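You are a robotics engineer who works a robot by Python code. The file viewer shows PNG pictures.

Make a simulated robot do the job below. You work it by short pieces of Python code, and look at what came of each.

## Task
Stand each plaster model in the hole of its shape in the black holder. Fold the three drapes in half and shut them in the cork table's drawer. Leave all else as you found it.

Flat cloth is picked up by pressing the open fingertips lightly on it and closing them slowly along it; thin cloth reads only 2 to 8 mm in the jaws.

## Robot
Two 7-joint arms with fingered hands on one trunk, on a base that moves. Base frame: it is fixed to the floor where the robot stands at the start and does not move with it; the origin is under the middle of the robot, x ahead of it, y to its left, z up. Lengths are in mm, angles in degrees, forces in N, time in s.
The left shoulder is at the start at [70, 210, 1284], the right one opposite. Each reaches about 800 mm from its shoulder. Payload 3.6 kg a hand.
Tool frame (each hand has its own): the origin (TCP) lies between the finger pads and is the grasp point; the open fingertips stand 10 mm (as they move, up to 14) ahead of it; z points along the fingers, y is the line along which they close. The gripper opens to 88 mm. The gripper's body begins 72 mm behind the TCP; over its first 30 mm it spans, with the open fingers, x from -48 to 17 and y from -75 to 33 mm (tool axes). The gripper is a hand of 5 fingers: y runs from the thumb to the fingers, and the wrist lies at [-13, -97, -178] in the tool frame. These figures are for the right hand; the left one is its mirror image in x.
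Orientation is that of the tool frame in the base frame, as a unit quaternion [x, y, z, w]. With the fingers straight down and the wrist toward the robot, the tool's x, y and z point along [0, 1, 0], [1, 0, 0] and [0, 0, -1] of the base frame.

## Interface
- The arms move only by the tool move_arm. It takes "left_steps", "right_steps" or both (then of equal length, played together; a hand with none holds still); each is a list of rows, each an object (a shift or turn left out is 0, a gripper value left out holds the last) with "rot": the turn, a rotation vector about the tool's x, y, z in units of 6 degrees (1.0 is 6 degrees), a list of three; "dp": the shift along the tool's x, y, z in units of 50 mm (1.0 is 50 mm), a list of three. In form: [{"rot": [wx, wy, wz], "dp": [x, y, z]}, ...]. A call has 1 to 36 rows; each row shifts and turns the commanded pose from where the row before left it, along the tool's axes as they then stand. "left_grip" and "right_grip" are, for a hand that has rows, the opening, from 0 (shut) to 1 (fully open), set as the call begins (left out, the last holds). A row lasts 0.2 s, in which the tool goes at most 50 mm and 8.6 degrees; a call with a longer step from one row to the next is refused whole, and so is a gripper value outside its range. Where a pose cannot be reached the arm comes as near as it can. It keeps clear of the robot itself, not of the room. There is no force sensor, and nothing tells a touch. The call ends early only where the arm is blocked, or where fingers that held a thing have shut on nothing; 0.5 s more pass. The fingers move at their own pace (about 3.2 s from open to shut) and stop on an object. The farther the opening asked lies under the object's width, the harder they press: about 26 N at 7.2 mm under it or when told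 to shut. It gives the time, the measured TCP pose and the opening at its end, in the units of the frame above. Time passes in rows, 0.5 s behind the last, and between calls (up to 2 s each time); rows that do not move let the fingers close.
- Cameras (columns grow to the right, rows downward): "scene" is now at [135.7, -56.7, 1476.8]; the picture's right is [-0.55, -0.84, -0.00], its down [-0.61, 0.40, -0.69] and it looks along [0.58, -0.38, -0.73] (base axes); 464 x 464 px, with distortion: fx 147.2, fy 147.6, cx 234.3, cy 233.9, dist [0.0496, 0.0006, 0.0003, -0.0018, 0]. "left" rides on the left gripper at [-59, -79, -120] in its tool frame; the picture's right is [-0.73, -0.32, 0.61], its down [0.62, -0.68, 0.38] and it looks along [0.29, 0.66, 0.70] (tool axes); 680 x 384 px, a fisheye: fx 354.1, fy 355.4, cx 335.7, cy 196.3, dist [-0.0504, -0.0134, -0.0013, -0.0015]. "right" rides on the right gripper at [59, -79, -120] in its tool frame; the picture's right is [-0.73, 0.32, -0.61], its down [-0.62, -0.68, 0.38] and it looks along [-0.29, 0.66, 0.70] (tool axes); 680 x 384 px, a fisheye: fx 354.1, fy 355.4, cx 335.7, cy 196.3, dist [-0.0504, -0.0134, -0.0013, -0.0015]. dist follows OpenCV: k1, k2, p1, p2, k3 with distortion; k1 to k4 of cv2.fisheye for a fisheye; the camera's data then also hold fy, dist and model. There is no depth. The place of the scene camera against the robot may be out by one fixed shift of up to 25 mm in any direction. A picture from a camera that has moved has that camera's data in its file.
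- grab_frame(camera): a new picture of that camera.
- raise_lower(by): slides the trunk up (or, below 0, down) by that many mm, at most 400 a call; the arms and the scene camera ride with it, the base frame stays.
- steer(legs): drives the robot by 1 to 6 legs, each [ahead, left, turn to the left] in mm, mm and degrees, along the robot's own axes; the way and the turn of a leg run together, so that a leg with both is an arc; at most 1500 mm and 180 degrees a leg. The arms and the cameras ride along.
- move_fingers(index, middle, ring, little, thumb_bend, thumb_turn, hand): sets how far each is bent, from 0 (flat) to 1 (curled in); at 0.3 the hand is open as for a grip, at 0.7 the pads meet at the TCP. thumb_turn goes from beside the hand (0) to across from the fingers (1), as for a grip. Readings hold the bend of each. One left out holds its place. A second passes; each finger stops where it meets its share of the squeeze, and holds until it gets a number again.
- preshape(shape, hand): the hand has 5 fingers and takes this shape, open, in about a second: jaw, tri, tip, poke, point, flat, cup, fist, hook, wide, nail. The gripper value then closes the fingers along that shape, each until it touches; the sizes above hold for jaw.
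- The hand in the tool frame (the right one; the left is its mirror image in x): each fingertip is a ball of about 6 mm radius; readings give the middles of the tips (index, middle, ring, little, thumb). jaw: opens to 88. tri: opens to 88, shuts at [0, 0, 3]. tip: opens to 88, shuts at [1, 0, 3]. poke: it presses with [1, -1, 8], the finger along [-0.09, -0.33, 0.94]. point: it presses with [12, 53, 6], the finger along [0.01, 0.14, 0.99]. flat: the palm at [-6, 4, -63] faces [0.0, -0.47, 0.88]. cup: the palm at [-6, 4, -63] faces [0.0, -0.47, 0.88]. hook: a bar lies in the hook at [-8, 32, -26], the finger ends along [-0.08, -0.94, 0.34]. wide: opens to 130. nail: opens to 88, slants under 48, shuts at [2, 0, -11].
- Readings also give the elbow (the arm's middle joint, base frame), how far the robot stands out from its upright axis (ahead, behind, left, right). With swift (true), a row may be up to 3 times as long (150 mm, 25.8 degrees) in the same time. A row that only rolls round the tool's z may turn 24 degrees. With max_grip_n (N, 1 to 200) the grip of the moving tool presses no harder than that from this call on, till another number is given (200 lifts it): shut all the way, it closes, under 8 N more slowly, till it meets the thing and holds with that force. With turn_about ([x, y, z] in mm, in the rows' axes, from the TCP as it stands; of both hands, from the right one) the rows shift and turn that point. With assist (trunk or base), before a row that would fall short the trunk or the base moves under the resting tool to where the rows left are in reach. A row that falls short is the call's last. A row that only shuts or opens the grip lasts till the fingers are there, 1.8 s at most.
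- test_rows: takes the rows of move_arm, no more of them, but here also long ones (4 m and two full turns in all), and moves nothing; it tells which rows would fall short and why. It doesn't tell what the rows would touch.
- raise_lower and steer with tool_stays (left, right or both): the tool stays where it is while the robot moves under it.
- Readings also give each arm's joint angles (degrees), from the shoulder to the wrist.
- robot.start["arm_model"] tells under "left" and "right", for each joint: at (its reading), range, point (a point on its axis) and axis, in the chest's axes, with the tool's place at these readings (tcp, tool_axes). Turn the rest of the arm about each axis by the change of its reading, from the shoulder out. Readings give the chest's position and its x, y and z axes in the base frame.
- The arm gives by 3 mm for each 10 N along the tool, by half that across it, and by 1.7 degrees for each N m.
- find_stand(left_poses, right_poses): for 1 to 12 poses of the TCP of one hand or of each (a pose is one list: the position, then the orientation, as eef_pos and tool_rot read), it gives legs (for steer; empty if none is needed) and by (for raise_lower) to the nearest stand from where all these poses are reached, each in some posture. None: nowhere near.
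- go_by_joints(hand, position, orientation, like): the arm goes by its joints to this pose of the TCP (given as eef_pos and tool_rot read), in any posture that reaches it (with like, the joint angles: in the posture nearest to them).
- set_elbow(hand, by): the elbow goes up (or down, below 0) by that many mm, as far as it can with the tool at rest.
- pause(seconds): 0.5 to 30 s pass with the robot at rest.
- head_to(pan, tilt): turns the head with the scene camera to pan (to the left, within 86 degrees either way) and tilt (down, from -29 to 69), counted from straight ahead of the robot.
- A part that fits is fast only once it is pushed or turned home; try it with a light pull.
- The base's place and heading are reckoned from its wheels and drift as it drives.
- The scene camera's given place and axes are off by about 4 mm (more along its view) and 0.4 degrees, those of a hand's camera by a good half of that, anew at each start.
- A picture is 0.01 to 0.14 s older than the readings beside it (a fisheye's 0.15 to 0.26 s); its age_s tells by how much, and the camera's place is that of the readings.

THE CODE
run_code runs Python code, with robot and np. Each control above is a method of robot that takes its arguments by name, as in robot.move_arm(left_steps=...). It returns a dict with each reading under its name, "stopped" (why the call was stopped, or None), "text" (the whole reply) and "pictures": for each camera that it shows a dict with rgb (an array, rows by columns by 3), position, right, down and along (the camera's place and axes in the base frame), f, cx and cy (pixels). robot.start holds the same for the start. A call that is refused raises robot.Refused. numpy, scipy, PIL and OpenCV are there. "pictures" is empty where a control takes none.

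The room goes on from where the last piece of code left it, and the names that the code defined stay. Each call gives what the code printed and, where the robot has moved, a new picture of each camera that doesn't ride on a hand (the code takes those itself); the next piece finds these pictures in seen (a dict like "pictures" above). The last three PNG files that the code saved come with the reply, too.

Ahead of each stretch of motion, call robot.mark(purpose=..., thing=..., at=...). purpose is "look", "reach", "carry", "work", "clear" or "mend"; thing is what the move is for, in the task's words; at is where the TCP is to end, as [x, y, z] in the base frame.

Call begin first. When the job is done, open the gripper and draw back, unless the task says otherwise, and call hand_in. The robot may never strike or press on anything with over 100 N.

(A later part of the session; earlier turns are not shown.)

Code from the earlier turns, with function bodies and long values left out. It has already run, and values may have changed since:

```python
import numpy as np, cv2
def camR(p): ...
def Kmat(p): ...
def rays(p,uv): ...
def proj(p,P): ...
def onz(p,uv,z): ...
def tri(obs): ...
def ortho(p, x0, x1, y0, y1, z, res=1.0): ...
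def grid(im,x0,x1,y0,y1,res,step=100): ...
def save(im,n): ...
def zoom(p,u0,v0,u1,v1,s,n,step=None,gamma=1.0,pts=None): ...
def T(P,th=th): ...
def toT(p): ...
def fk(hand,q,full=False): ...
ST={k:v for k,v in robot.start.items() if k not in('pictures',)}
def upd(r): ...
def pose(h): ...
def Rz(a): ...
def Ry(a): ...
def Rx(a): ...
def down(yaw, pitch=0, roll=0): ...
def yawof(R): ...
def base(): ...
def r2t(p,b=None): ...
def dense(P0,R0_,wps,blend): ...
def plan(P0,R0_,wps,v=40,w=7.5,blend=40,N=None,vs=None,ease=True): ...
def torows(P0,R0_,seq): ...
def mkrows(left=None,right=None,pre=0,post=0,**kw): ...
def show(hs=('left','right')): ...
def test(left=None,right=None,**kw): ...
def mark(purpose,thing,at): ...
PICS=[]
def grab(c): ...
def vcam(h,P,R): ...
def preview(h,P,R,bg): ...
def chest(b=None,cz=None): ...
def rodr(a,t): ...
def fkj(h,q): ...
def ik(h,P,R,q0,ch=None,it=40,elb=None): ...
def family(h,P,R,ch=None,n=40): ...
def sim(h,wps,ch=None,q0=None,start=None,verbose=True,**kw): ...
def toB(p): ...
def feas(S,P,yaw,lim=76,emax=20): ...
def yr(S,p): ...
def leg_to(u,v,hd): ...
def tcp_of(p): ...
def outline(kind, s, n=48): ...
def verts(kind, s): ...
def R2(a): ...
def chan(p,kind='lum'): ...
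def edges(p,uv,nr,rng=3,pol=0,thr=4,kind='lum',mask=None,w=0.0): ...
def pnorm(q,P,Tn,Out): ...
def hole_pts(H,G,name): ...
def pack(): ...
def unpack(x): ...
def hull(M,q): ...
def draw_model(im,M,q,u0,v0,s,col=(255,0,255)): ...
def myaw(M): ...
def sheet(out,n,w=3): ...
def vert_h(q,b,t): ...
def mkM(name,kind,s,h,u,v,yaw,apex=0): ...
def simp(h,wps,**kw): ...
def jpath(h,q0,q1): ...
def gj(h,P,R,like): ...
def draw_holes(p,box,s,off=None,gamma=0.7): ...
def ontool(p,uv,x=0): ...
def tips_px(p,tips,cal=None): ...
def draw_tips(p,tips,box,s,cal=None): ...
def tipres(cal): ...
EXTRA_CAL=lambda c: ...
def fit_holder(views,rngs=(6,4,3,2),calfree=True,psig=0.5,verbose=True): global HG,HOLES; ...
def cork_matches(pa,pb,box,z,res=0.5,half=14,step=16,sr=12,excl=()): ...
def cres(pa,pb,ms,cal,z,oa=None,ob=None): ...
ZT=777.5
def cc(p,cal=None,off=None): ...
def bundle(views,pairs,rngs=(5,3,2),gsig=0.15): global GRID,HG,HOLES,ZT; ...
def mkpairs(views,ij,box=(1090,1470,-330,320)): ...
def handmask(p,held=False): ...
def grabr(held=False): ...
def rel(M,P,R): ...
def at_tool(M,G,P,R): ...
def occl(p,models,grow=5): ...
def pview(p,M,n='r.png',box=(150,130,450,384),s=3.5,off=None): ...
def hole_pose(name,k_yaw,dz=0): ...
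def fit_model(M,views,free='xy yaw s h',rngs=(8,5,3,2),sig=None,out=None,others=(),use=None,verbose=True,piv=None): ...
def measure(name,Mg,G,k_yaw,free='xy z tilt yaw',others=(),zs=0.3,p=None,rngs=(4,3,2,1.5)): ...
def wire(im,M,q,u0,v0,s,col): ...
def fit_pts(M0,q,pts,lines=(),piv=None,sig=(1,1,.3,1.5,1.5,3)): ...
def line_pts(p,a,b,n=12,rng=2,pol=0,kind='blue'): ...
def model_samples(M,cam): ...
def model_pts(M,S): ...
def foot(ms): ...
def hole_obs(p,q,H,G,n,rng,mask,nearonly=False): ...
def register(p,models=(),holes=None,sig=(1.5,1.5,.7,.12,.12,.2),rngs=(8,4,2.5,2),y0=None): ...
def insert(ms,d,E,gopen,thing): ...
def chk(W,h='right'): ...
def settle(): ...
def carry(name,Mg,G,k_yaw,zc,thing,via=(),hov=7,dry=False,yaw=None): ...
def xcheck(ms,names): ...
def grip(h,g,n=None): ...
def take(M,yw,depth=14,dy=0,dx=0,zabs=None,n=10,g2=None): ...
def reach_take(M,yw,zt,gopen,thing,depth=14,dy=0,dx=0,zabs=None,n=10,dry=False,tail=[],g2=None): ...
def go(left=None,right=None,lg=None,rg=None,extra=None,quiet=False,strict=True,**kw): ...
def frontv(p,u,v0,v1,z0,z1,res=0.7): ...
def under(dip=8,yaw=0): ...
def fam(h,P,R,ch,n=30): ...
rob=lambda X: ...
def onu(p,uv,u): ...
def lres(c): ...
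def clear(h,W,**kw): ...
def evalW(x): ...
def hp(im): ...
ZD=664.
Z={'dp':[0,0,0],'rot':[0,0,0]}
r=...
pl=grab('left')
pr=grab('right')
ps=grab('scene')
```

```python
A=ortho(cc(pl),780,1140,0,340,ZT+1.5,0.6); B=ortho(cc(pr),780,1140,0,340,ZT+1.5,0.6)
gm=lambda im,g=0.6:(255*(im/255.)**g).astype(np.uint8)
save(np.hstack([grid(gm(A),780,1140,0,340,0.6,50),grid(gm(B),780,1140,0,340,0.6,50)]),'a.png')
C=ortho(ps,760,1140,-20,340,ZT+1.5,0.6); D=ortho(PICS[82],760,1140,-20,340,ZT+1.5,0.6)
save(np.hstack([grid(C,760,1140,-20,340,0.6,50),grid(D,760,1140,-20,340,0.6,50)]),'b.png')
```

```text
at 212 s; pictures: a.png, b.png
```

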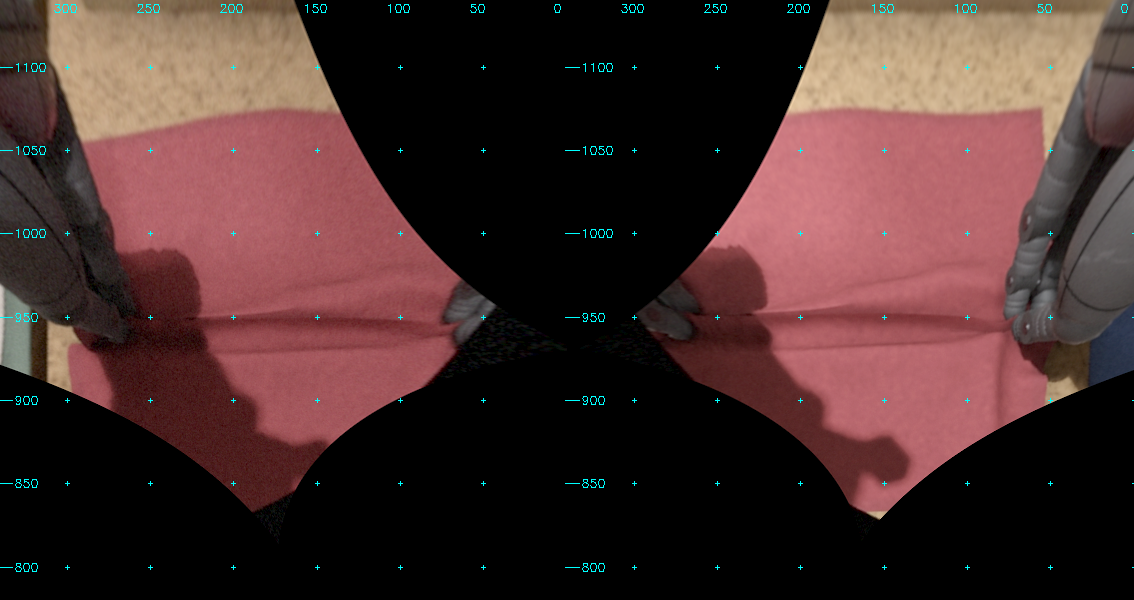

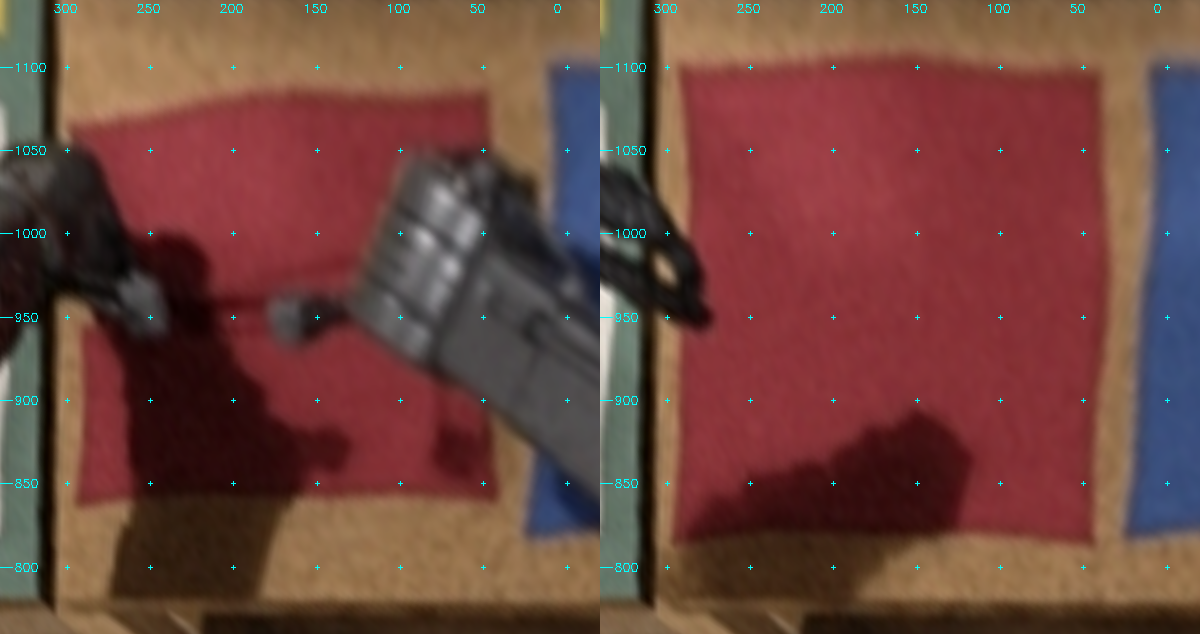

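```python
def both(pts,vl,vr):
    # pts: (u,dv,z,pitch[,blend])
    L=[((p[0],vl+p[1],p[2]),down(0,p[3]))+tuple(p[4:]) for p in pts]; R=[((p[0],vr+p[1],p[2]),down(0,p[3]))+tuple(p[4:]) for p in pts]
    return L,R
pts=[(947,0,830,3),(925,-10,940,18),(790,-90,935,30),(745,-110,880,28),(742,-110,812,18),(690,-110,740,8),(610,-110,680,0)]
L,R=both(pts,267.5,70)
simp('left',L); print(); simp('right',R)
r=robot.test_rows(**mkrows(L,R,v=45,w=8,ease=False)); print(r['text'][:400])
```

```text
[947. 268. 830.] yaw    0 err 0.0 q [ 14.  26. -24.  89.  13. -55.  26.] elb [ 564.  373. 1017.] margin j6 26
   [925. 258. 940.] yaw    0 err 0.0 q [  5.  30. -19. 115.   4. -59.  33.] elb [ 521.  396. 1016.] margin j6 22
   [790. 178. 935.] yaw    0 err 0.1 q [-25.  19. -24. 133. -36. -47.  44.] elb [ 368.  339. 1006.] margin j4 11
   [745. 158. 880.] yaw    0 err 0.0 q [-34.  14. -25. 127. -49. -37.  52.] elb [ 321.  311. 1019.] margin j4 12
   [742. 158. 812.] yaw    0 err 0.0 q [-29.  14. -26. 117. -40. -40.  50.] elb [ 346.  314. 1007.] margin j4 20
   [690. 158. 740.] yaw    0 err 0.2 q [-31.  14. -27. 107. -38. -39.  52.] elb [ 337.  311. 1011.] margin j4 29
   [610. 158. 680.] yaw    0 err 0.3 q [-36.  12. -27.  98. -43. -34.  57.] elb [ 311.  301. 1023.] margin j1 30

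   [947  70 830] yaw    0 err 0.0 q [ 31.   2. -55.  71.  -6. -65.  57.] elb [ 643. -157. 1031.] margin j6 16
   [925  60 940] yaw    0 err 0.0 q [ 28.   9. -57. 100. -18. -77.  60.] elb [ 627. -197. 1022.] margin j6 4
   [790 -20 935] yaw    0 err 0.0 q [  7.  31. -65. 127. -44. -78.  72.] elb [ 515. -305. 1012.] margin j6 2
   [745 -40 880] yaw    0 err 0.0 q [  0.  36. -68. 124. -51. -74.  82.] elb [ 480. -328. 1020.] margin j6 4
   [742 -40 812] yaw    0 err 0.0 q [  1.  33. -67. 114. -41. -69.  84.] elb [ 486. -317. 1014.] margin j6 8
   [690 -40 740] yaw    0 err 0.2 q [ -2.  31. -69. 105. -38. -65.  87.] elb [ 470. -307. 1008.] margin j6 13
   [610 -40 680] yaw    0 err 0.3 q [ -7.  29. -72.  96. -39. -61.  93.] elb [ 442. -296. 1004.] margin j6 17
every row is in reach
left fingertips at the last pose, as now bent (base frame): [[627.0, -65.0, 674.0], [630.0, -51.0, 674.0], [634.0, -37.0, 676.0], [639.0, -25.0, 687.0], [619.0, -57.0, 673.0]]
right fingertips at the last pose, as now bent (base frame): [[563.0, -241.0, 676.0], [554.0, -252.0, 676.0], [551.0, -266.0, 678.0], [548.0, -279.0, 688.0], [553.0, -241.0, 678.0]]
at 212 s; pictures: scene
```

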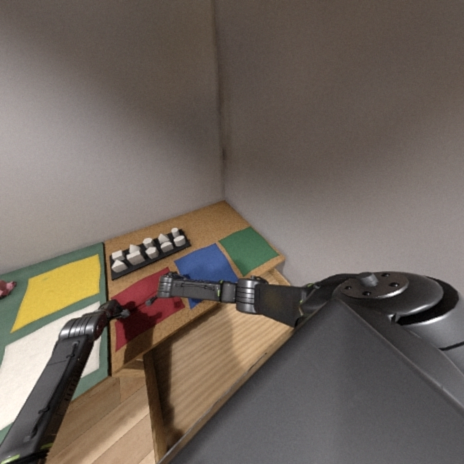

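```python
mark('work','red drape',(925,60,942))
L,R=both([(947,0,832,4)],267.5,70)
go(left=L,right=R,v=12,post=1)
pl=grab('left'); pr=grab('right'); save(np.vstack([gm(pl['rgb'],0.7),pr['rgb']]),'a.png'); show()
```

```text
left err [-0.8  0.2 -1.9] ang 0.25 grip 0.0 t 214.0
right err [ 0.4  0.  -0.8] ang 0.14 grip 0.0 t 214.0
left [946.2 267.7 830.1] yaw -0.0 z [0.066, -0.003, -0.998] grip 0.0 elbow [ 558.   373.3 1017. ] q [12.9, 26.3, -23.6, 90.5, 12.1, -54.6, 26.4]
right [947.4  70.  831.2] yaw -0.0 z [0.07, 0.002, -0.998] grip 0.0 elbow [ 640.2 -159.7 1027. ] q [30.5, 2.0, -54.6, 73.1, -8.1, -65.3, 57.8]
t 214.0 base [397.1  35.3   0.1] chest z 1283.6 out [580.0, 270.0, 410.0, 280.0]
at 215 s; pictures: scene, a.png
```

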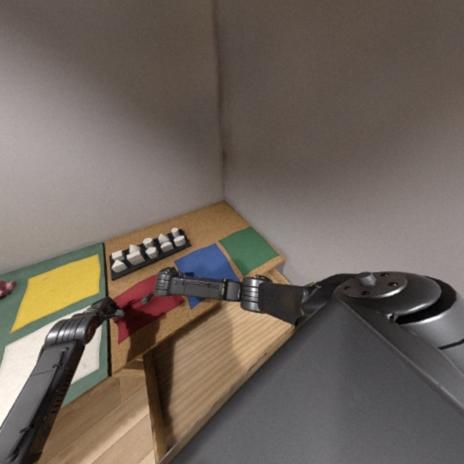

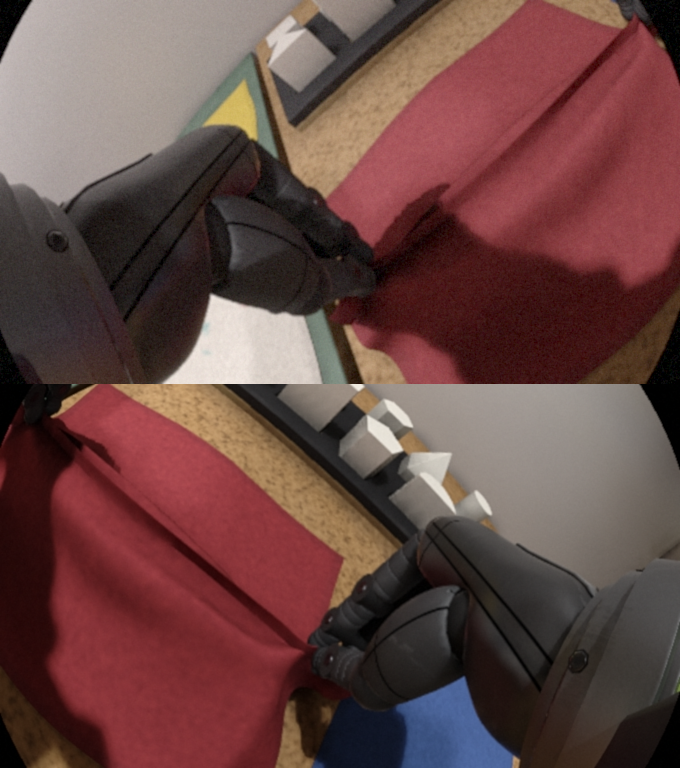

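```python
L,R=both([(945,0,900,14),(915,-12,945,24)],267.7,70)
go(left=L,right=R,v=22,post=2); settle()
pl=grab('left'); pr=grab('right'); save(np.vstack([gm(pl['rgb'],0.7),pr['rgb']]),'a.png'); show()
ps=grab('scene'); zoom(ps,80,240,240,400,5,'b.png')
```

```text
left err [ 0.3 -0.5 -0.3] ang 0.15 grip 0.0 t 216.8
right err [-0.2  0.1 -0. ] ang 0.12 grip 0.0 t 216.8
left [915.1 255.3 944.7] yaw -0.0 z [0.406, 0.003, -0.914] grip 0.0 elbow [ 492.1  387.7 1011. ] q [-1.2, 28.6, -16.2, 118.6, -2.5, -52.9, 33.9]
right [914.7  58.1 945.1] yaw 0.1 z [0.406, 0.0, -0.914] grip 0.0 elbow [ 611.1 -205.4 1013. ] q [24.7, 10.7, -58.5, 103.4, -26.1, -75.9, 62.1]
t 217.6 base [397.2  35.4   0.1] chest z 1284.2 out [540.0, 270.0, 420.0, 310.0]
at 218 s; pictures: scene, a.png, b.png
```

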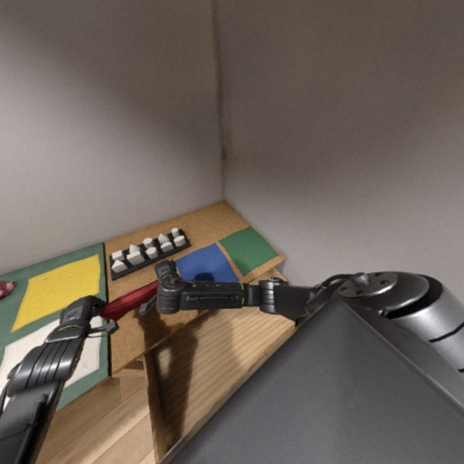

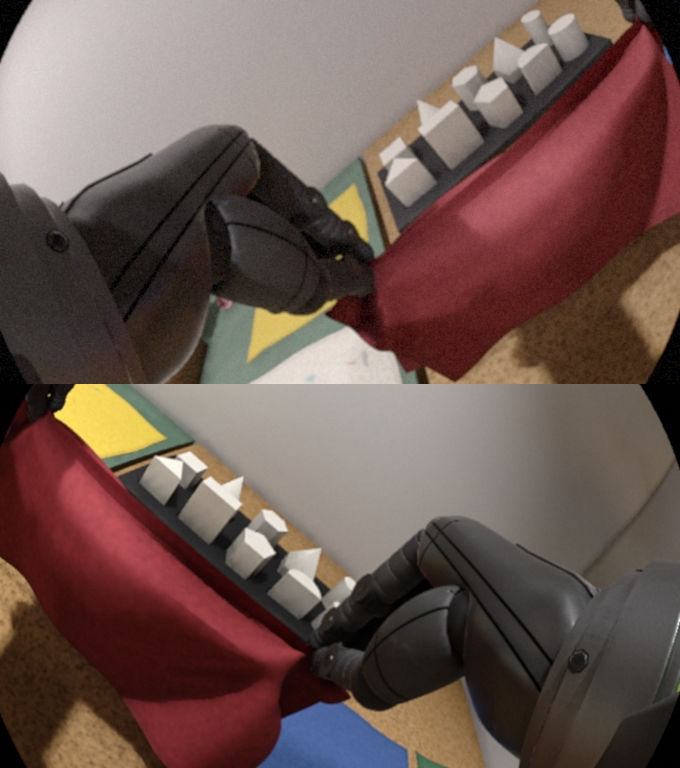

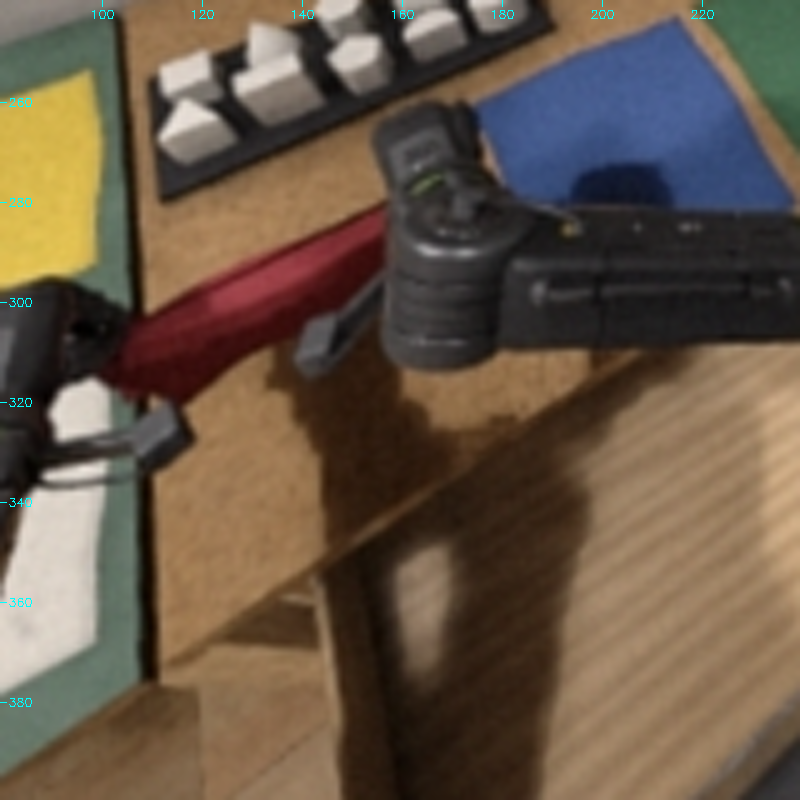

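```python
def fv(q,u,v0,v1,z0,z1,res):
    zs=np.arange(z1,z0,-res); vs=np.arange(v1,v0,-res); Zz,V=np.meshgrid(zs,vs,indexing='ij')
    uv=proj(q,np.c_[np.full(V.size,u),V.ravel(),Zz.ravel()]).astype(np.float32)
    return grid(gm(cv2.remap(q['rgb'],uv[:,0].reshape(V.shape),uv[:,1].reshape(V.shape),cv2.INTER_CUBIC)),z0,z1,v0,v1,res,50)
save(np.vstack([np.hstack([fv(cc(p),u,0,320,760,980,0.6) for p in(pl,pr)]) for u in (905,920)]),'a.png')
```

```text
at 218 s; pictures: a.png
```

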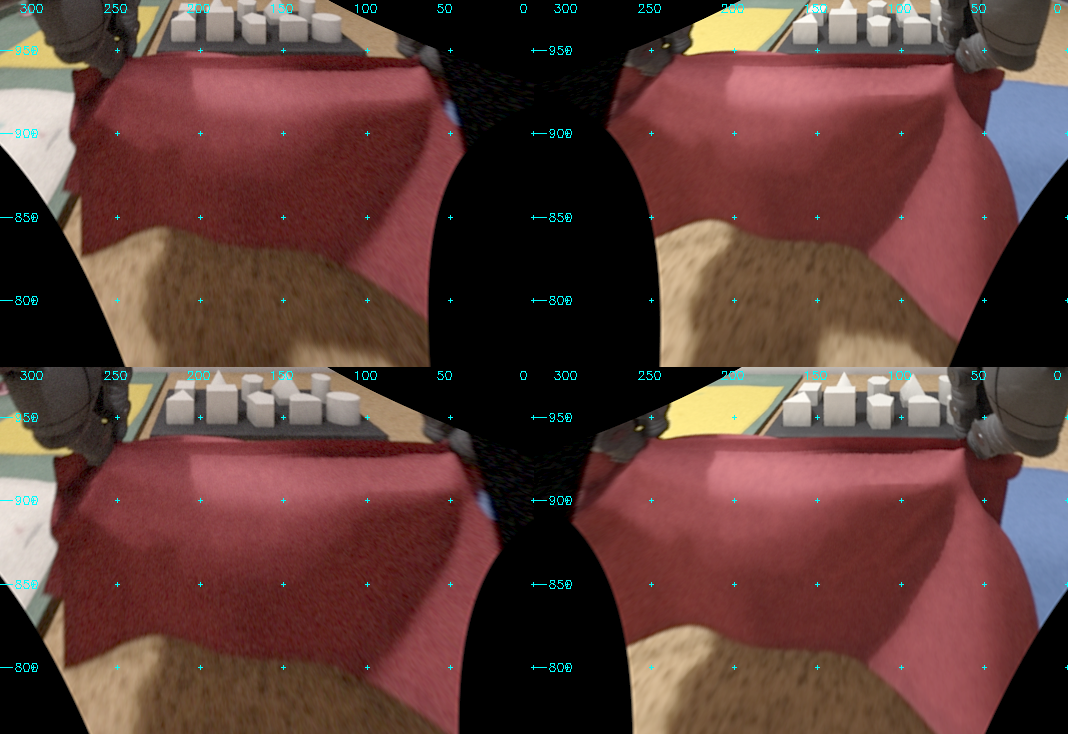

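```python
pts=[(865,-105,935,28,30),(830,-110,905,28),(760,-110,850,24),(690,-110,800,17),(640,-110,755,9),(600,-110,683,0)]
L,R=both(pts,267.5,70)
simp('right',R)
a=mkrows(L,R,vs=[30,25,25,25,20,16],post=2); r=robot.test_rows(**a); print(len(a['left_steps']),r['text'][:60]); assert 'every row' in r['text']
mark('carry','red drape',R[-1][0])
go(left=L,right=R,vs=[30,25,25,25,20,16],post=2)
pl=grab('left'); pr=grab('right'); save(np.vstack([gm(pl['rgb'],0.7),gm(pr['rgb'],0.7)]),'a.png'); show()
A=ortho(cc(pl),540,820,-110,230,ZD+4,0.6); B=ortho(cc(pr),540,820,-110,230,ZD+4,0.6)
save(np.hstack([grid(gm(A),540,820,-110,230,0.6,50),grid(gm(B),540,820,-110,230,0.6,50)]),'b.png')
```

```text
[865 -35 935] yaw    0 err 0.0 q [ 14.  30. -57. 120. -30. -71.  68.] elb [ 551. -301. 1019.] margin j6 6
   [830 -40 905] yaw    0 err 0.0 q [  8.  32. -59. 120. -38. -69.  73.] elb [ 522. -310. 1016.] margin j6 11
   [760 -40 850] yaw    0 err 0.3 q [ -1.  33. -63. 118. -46. -68.  80.] elb [ 477. -316. 1014.] margin j6 12
   [690 -40 800] yaw    0 err 0.2 q [ -8.  33. -67. 115. -49. -68.  85.] elb [ 444. -317. 1016.] margin j6 12
   [640 -40 755] yaw    0 err 0.3 q [-11.  33. -68. 110. -46. -67.  88.] elb [ 428. -313. 1015.] margin j6 13
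   [600 -40 683] yaw    0 err 0.3 q [-11.  29. -69.  97. -42. -60.  91.] elb [ 425. -294. 1007.] margin j6 15
24 every row is in reach
left fingertips at the last pose, as n
left err [-0.4  0.7 -0.6] ang 0.43 grip 0.0 t 222.7
right err [ 0.1  0.3 -0.8] ang 0.49 grip 0.0 t 222.7
left [599.6 158.2 682.4] yaw -0.1 z [0.007, 0.003, -1.0] grip 0.0 elbow [ 306.7  306.4 1030. ] q [-37.6, 13.5, -27.6, 98.9, -45.7, -33.5, 60.8]
right [600.1 -39.7 682.2] yaw -0.4 z [0.006, 0.001, -1.0] grip 0.0 elbow [ 387.2 -277.3 1007. ] q [-19.5, 24.4, -57.5, 96.0, -46.1, -54.3, 84.4]
t 222.7 base [397.2  35.4   0.1] chest z 1284.8 out [270.0, 270.0, 340.0, 390.0]
at 223 s; pictures: scene, a.png, b.png
```

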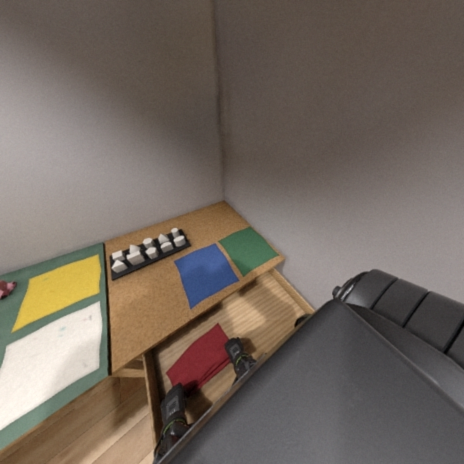

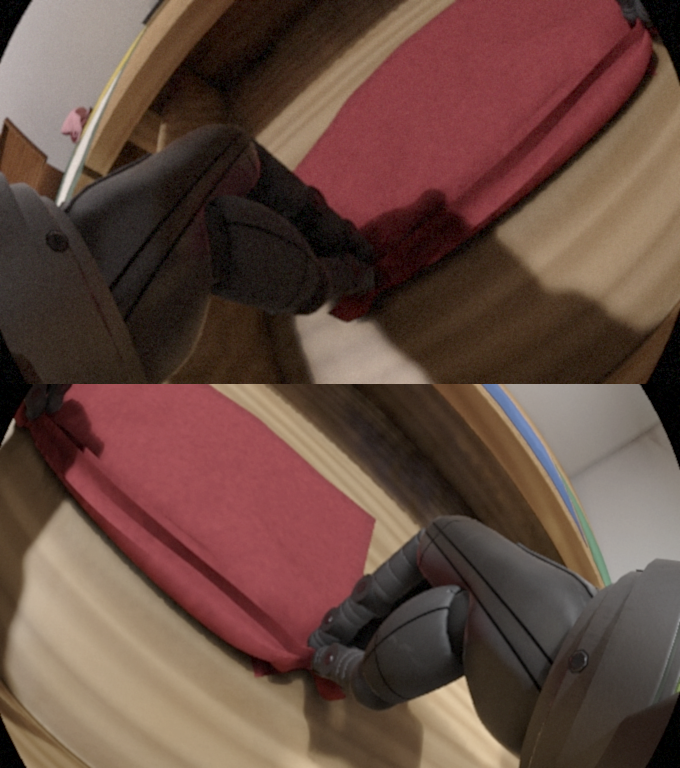

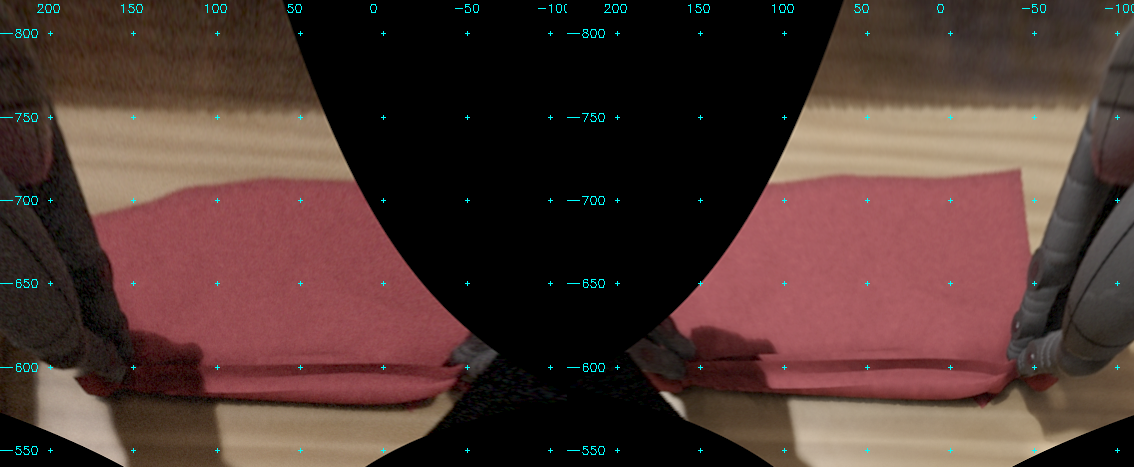

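```python
pl=grab('left'); pr=grab('right'); ps=grab('scene')
zoom(pr,180,200,400,350,5,'a.png',gamma=0.7)
zoom(pl,480,0,680,180,5,'b.png',gamma=0.55)
zoom(ps,150,300,270,420,8,'c.png',gamma=0.7)
```

```text
at 223 s; pictures: a.png, b.png, c.png
```

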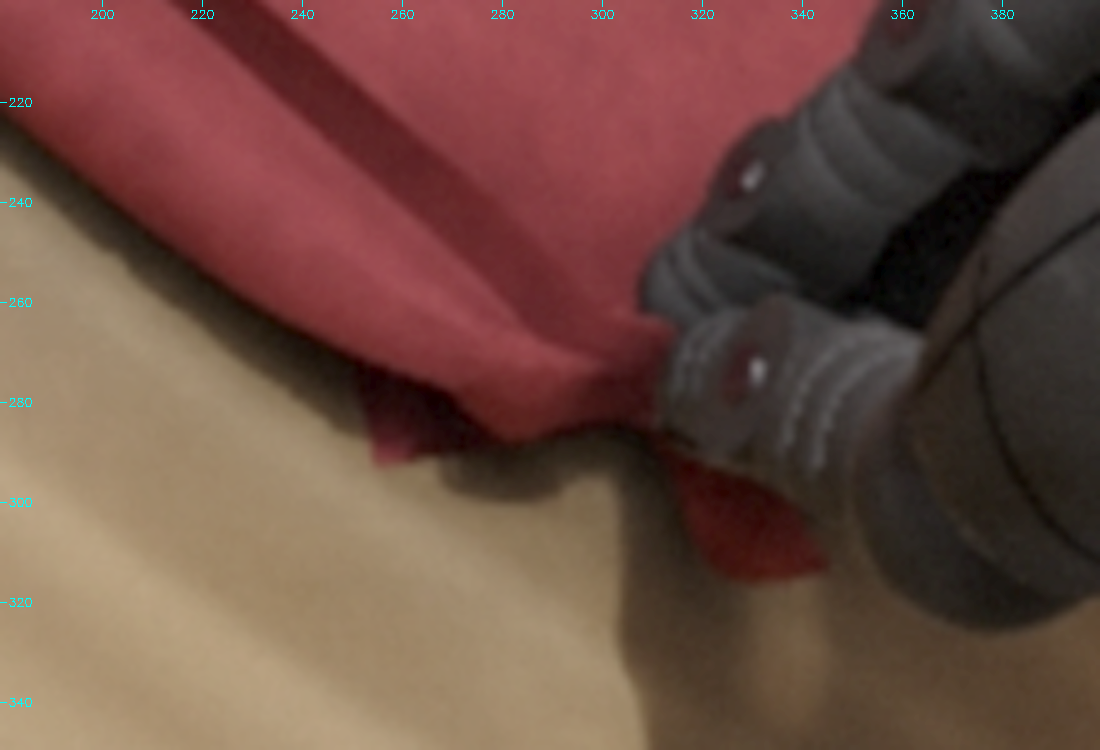

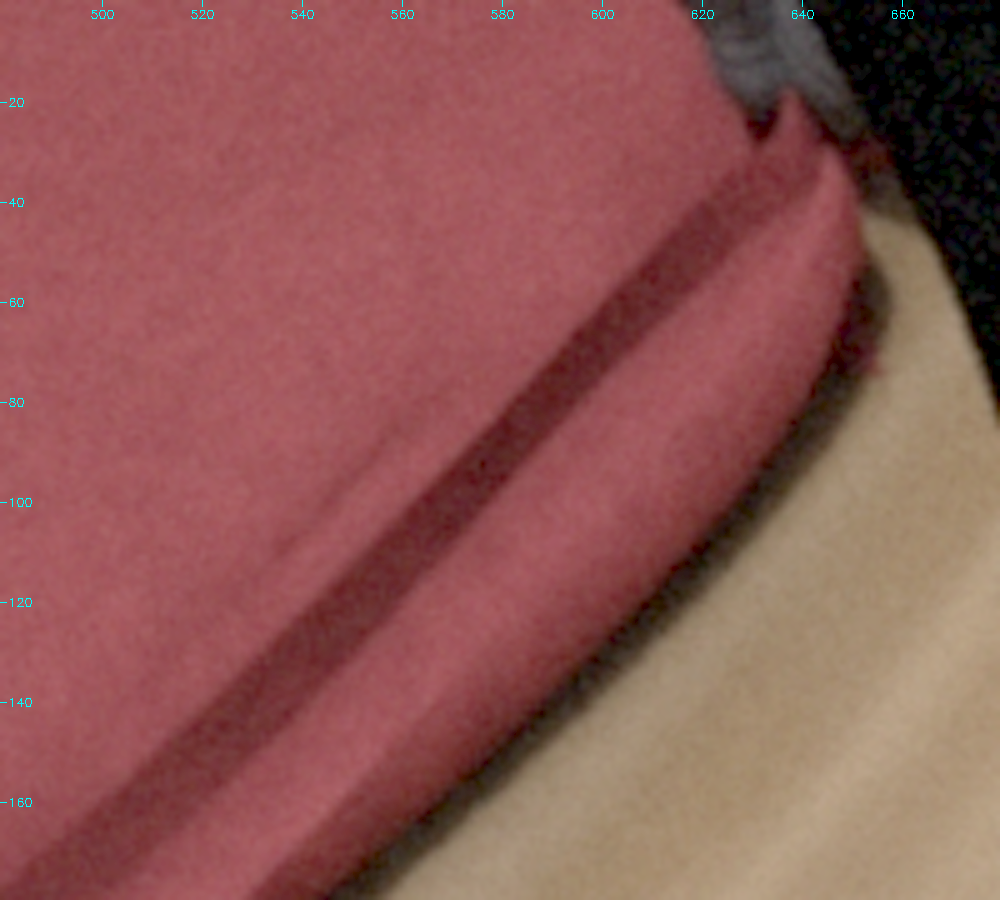

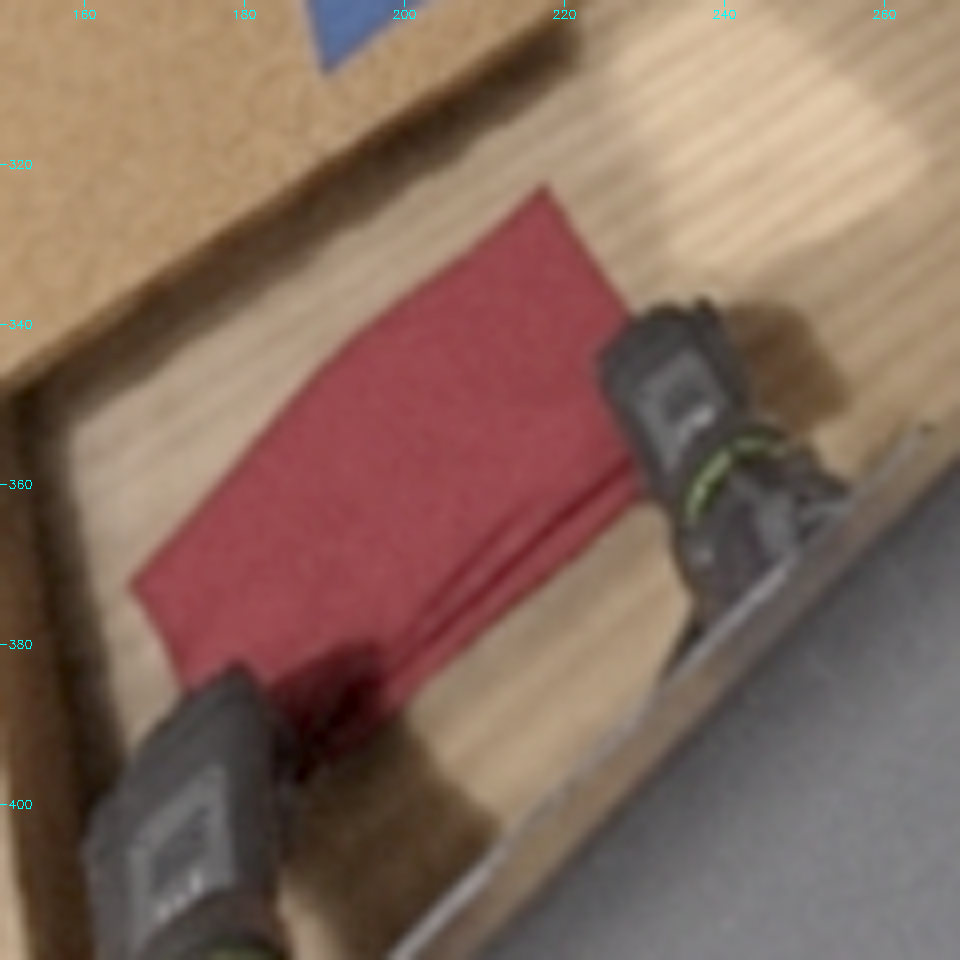

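```python
pts=[(590,0,760,5),(560,0,835,15),(565,0,805,12),(640,0,770,6),(695,0,725,2),(712,0,683,0)]
L,R=both(pts,158,-40)
simp('left',L); print(); simp('right',R)
r=robot.test_rows(**mkrows(L,R,v=45,w=8,ease=False)); print(r['text'][:400])
```

```text
[590 158 760] yaw    0 err 0.0 q [-47.  16. -28. 116. -48. -38.  59.] elb [ 267.  323. 1062.] margin j1 19
   [560 158 835] yaw    0 err 0.1 q [-64.  14. -26. 128. -74. -30.  72.] elb [ 210.  313. 1126.] margin j1 2
   [565 158 805] yaw    0 err 0.0 q [-59.  14. -25. 123. -67. -31.  68.] elb [ 223.  312. 1106.] margin j1 7
   [640 158 770] yaw    0 err 0.1 q [-40.  17. -28. 117. -40. -43.  52.] elb [ 297.  324. 1038.] margin j1 10
   [695 158 725] yaw    0 err 0.0 q [-26.  15. -29. 104. -29. -44.  48.] elb [ 361.  317. 1003.] margin j4 30
   [712 158 683] yaw    0 err 0.0 q [-20.  13. -29.  92. -27. -40.  49.] elb [390. 305. 991.] margin j2 36

   [590 -40 760] yaw    0 err 0.0 q [-25.  30. -58. 114. -50. -63.  80.] elb [ 362. -303. 1027.] margin j6 18
   [560 -40 835] yaw    0 err 0.0 q [-34.  34. -63. 125. -69. -68.  84.] elb [ 327. -320. 1055.] margin j6 13
   [565 -40 805] yaw    0 err 0.0 q [-32.  33. -61. 120. -64. -66.  85.] elb [ 336. -314. 1046.] margin j6 15
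   [640 -40 770] yaw    0 err 0.0 q [-20.  29. -56. 114. -43. -63.  75.] elb [ 387. -298. 1016.] margin j6 16
   [695 -40 725] yaw    0 err 0.0 q [-10.  25. -53. 102. -32. -58.  71.] elb [ 433. -277.  998.] margin j6 20
   [712 -40 683] yaw    0 err 0.0 q [ -6.  21. -53.  90. -30. -52.  72.] elb [ 453. -259.  991.] margin j6 26
every row is in reach
left fingertips at the last pose, as now bent (base frame): [[726.0, -101.0, 677.0], [727.0, -86.0, 678.0], [731.0, -72.0, 680.0], [737.0, -61.0, 691.0], [718.0, -93.0, 678.0]]
right fingertips at the last pose, as now bent (base frame): [[659.0, -276.0, 679.0], [651.0, -288.0, 679.0], [647.0, -301.0, 682.0], [644.0, -314.0, 692.0], [651.0, -278.0, 682.0]]
at 223 s; pictures: scene
```

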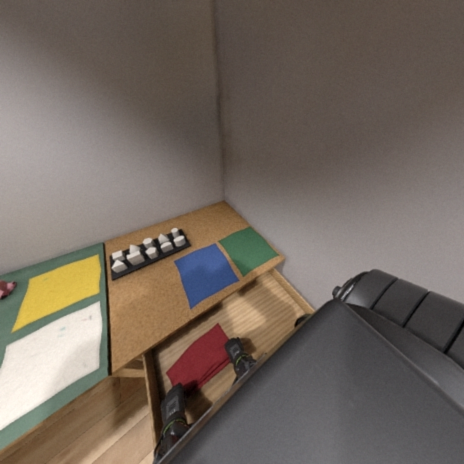

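```python
L,R=both([(595,0,760,3),(572,0,828,6)],158,-40)
simp('left',L); simp('right',R)
mark('mend','red drape',R[-1][0])
go(left=L,right=R,v=28,post=2); settle()
pl=grab('left'); pr=grab('right'); save(np.vstack([gm(pl['rgb'],0.7),gm(pr['rgb'],0.7)]),'a.png'); show()
ps=grab('scene'); zoom(ps,130,300,290,460,5,'b.png',gamma=0.7)
```

```text
[595 158 760] yaw    0 err 0.0 q [-45.  18. -29. 117. -44. -42.  56.] elb [ 276.  329. 1056.] margin j1 21
   [572 158 828] yaw    0 err 0.0 q [-55.  19. -30. 131. -50. -44.  55.] elb [ 240.  339. 1096.] margin j1 11
   [595 -40 760] yaw    0 err 0.0 q [-24.  30. -58. 114. -46. -63.  78.] elb [ 368. -302. 1025.] margin j6 18
   [572 -40 828] yaw    0 err 0.0 q [-30.  33. -60. 128. -53. -71.  74.] elb [ 343. -318. 1044.] margin j6 10
left err [ 0.1 -0.3  0.3] ang 0.36 grip 0.0 t 224.9
right err [-0.1 -0.6 -0.1] ang 0.12 grip 0.0 t 224.9
left [572.2 157.7 828.2] yaw 0.0 z [0.1, -0.004, -0.995] grip 0.0 elbow [ 241.9  338.1 1098. ] q [-55.8, 19.7, -29.2, 131.5, -49.2, -43.8, 55.0]
right [571.3 -40.3 827.9] yaw 0.0 z [0.104, -0.002, -0.995] grip 0.0 elbow [ 330.6 -311.7 1047. ] q [-33.6, 31.3, -57.1, 128.2, -53.9, -68.1, 72.3]
t 225.7 base [397.2  35.4   0.1] chest z 1284.4 out [270.0, 270.0, 370.0, 420.0]
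at 227 s; pictures: scene, a.png, b.png
```

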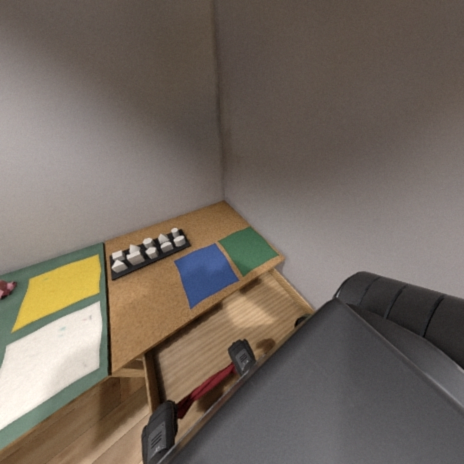

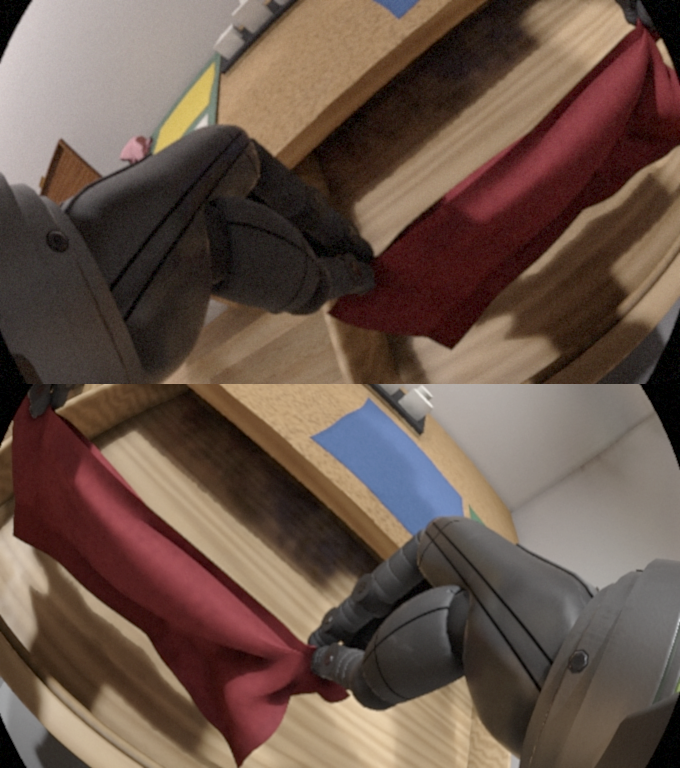

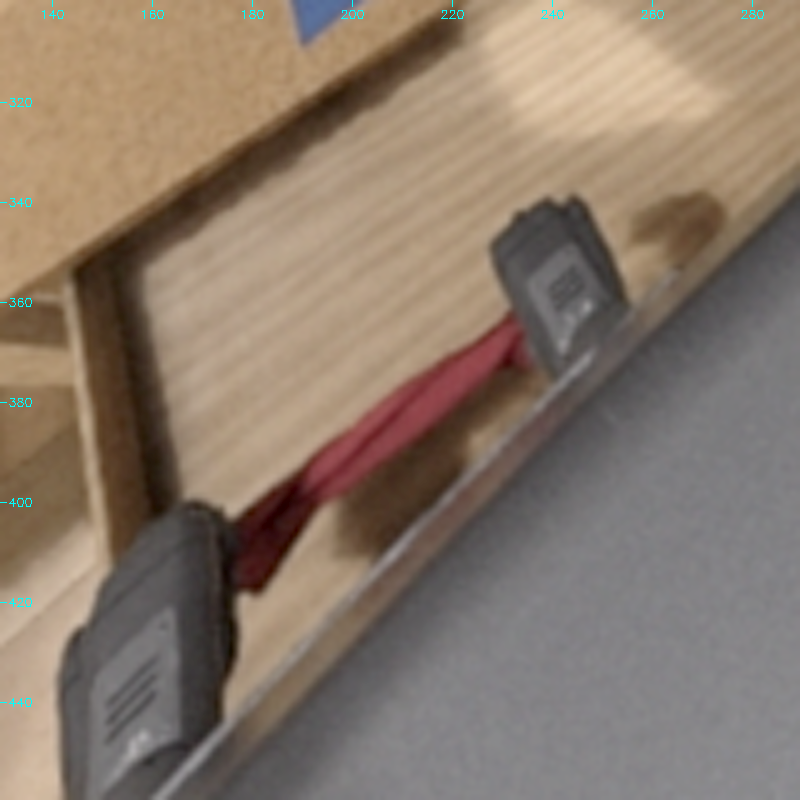

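```python
L,R=both([(578,0,792,4,20),(645,0,758,2),(698,0,718,0),(720,0,683,0)],158,-40)
mark('carry','red drape',R[-1][0])
go(left=L,right=R,v=20,post=2)
pl=grab('left'); pr=grab('right'); save(np.vstack([gm(pl['rgb'],0.7),gm(pr['rgb'],0.7)]),'a.png'); show()
ps=grab('scene'); zoom(ps,130,290,290,450,5,'b.png',gamma=0.7)
```

```text
left err [ 1.2  1.5 -0.9] ang 0.26 grip 0.0 t 230.3
right err [ 1.5  1.2 -0.9] ang 0.25 grip 0.0 t 230.3
left [721.2 159.5 682.1] yaw 0.0 z [0.004, 0.002, -1.0] grip 0.0 elbow [396.9 304.1 990. ] q [-18.8, 13.2, -28.7, 92.0, -26.9, -39.8, 48.3]
right [721.5 -38.8 682.1] yaw -0.1 z [0.003, -0.002, -1.0] grip 0.0 elbow [ 449.4 -249.3  986. ] q [-7.4, 18.5, -49.5, 89.0, -30.3, -50.2, 68.6]
t 230.3 base [397.2  35.4   0.1] chest z 1284.0 out [360.0, 270.0, 340.0, 360.0]
at 230 s; pictures: scene, a.png, b.png
```

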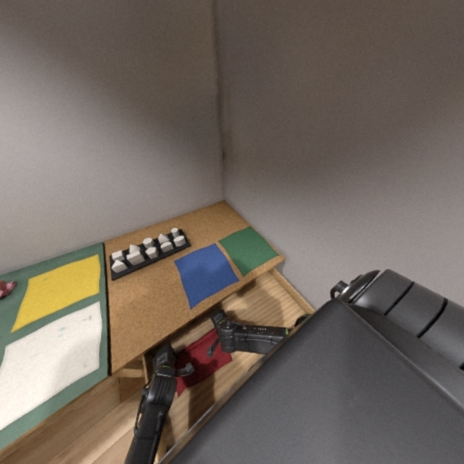

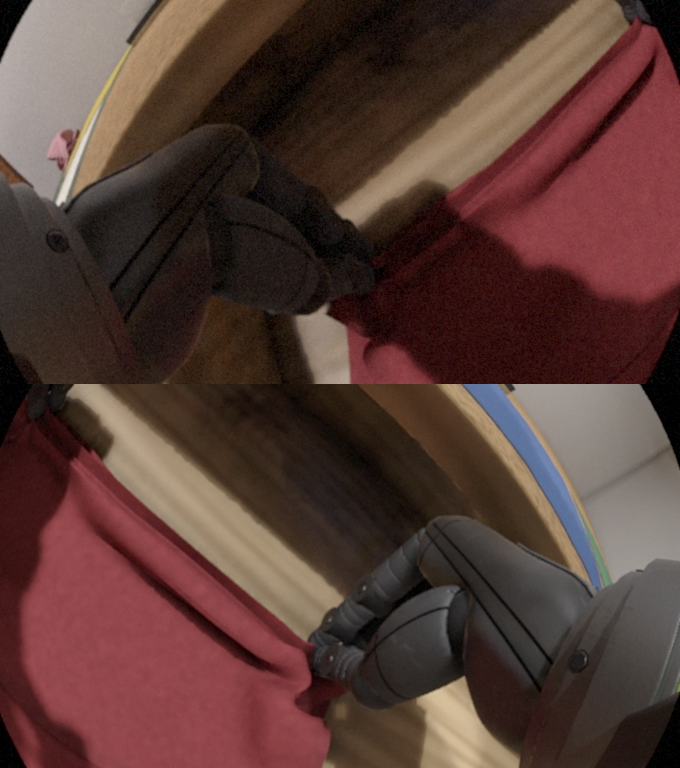

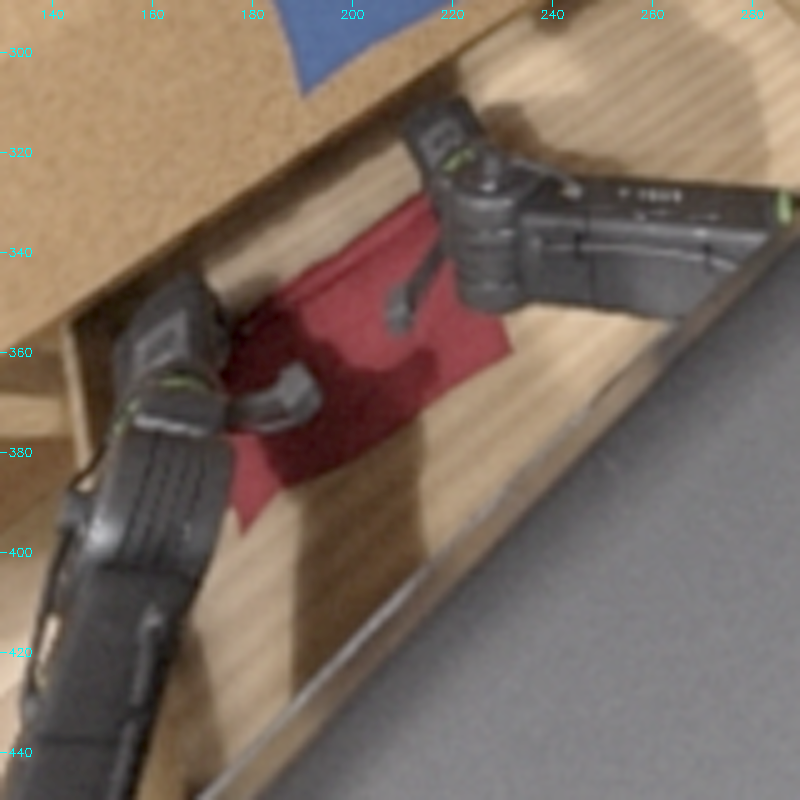

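```python
pl=grab('left'); pr=grab('right'); ps=grab('scene')
A=ortho(cc(pl),540,780,-110,230,ZD+4,0.6); B=ortho(cc(pr),540,780,-110,230,ZD+4,0.6); C=ortho(ps,540,780,-110,230,ZD+4,0.6)
g=lambda A:grid(gm(A,0.7),540,780,-110,230,0.6,50)
save(np.vstack([np.hstack([g(A),g(B)]),np.hstack([g(C),g(C)*0])]),'a.png')
zoom(pr,0,150,340,384,3,'b.png')
```

```text
at 230 s; pictures: a.png, b.png
```

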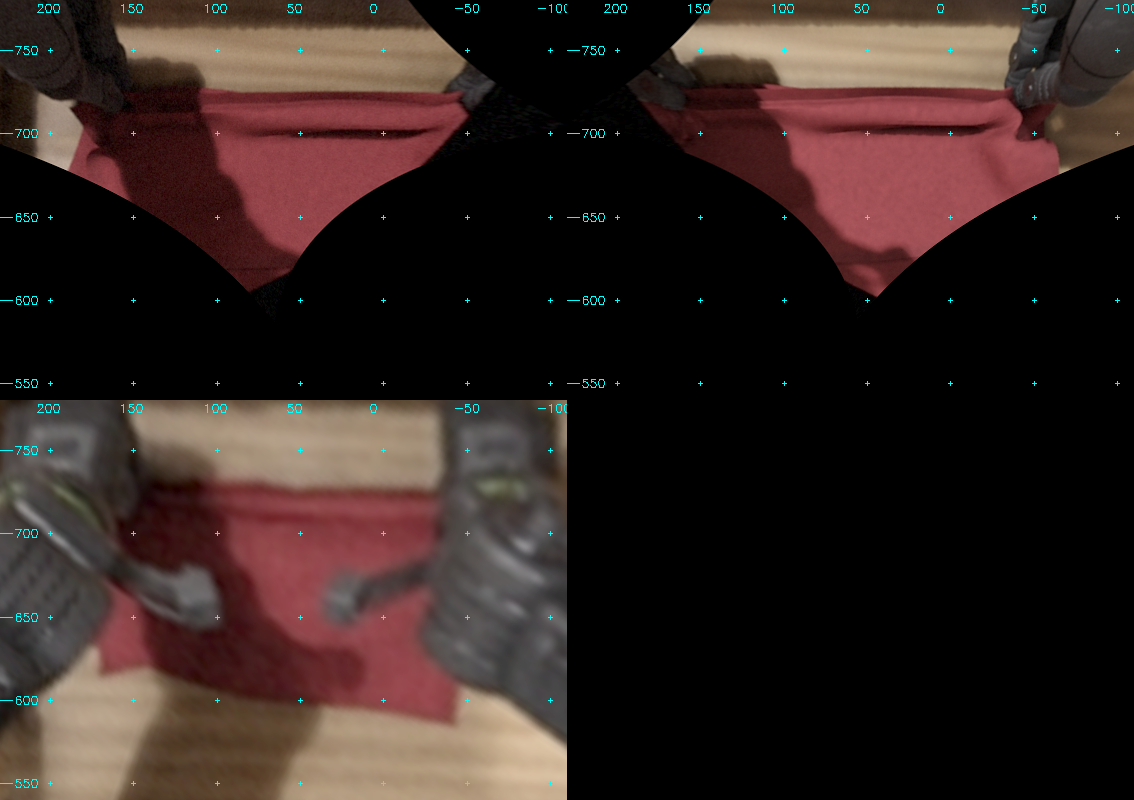

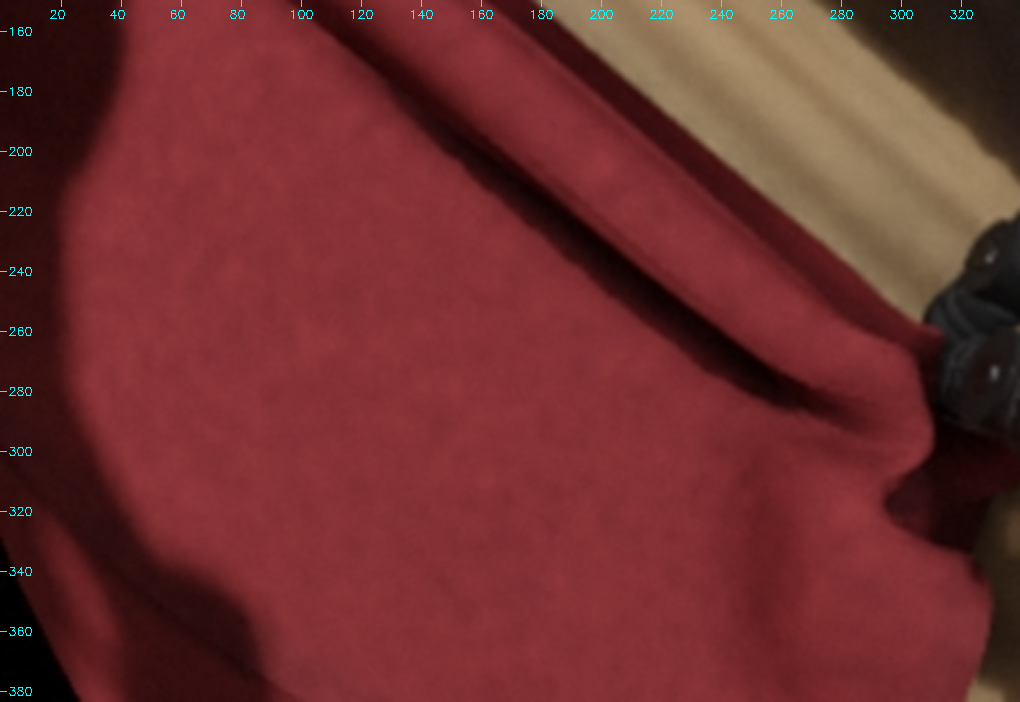

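```python
L,R=both([(722,0,712,0,15),(690,0,790,3),(690,-8,835,5)],159,-39)
mark('clear','red drape',R[-1][0])
go(left=L,right=R,lg=0.33,rg=0.33,vs=[12,35,35],pre=1,post=1,extra={'max_grip_n':200}); settle()
pl=grab('left'); pr=grab('right'); ps=grab('scene'); show()
A=ortho(cc(pl),540,780,-110,230,ZD+4,0.6); B=ortho(cc(pr),540,780,-110,230,ZD+4,0.6); C=ortho(ps,540,780,-110,230,ZD+4,0.6)
save(np.vstack([np.hstack([g(A),g(B)]),np.hstack([g(C),g(C)*0])]),'a.png')
save(np.vstack([gm(pl['rgb'],0.7),gm(pr['rgb'],0.7)]),'b.png')
```

```text
left err [-0.1  0.1 -0.6] ang 0.33 grip 28.5 t 233.5
right err [-0.1 -0.7  0.2] ang 0.69 grip 27.9 t 233.5
left [690.2 151.1 834.3] yaw 0.1 z [0.082, -0.001, -0.997] grip 28.5 elbow [ 338.9  331.9 1018. ] q [-31.0, 18.6, -30.1, 128.6, -27.5, -59.5, 41.7]
right [689.8 -47.6 835. ] yaw 0.4 z [0.081, 0.005, -0.997] grip 27.9 elbow [ 409.3 -300.1 1010. ] q [-16.2, 28.6, -49.2, 126.8, -29.7, -71.1, 59.4]
t 234.0 base [397.2  35.4   0.1] chest z 1284.0 out [340.0, 270.0, 360.0, 410.0]
at 234 s; pictures: scene, a.png, b.png
```

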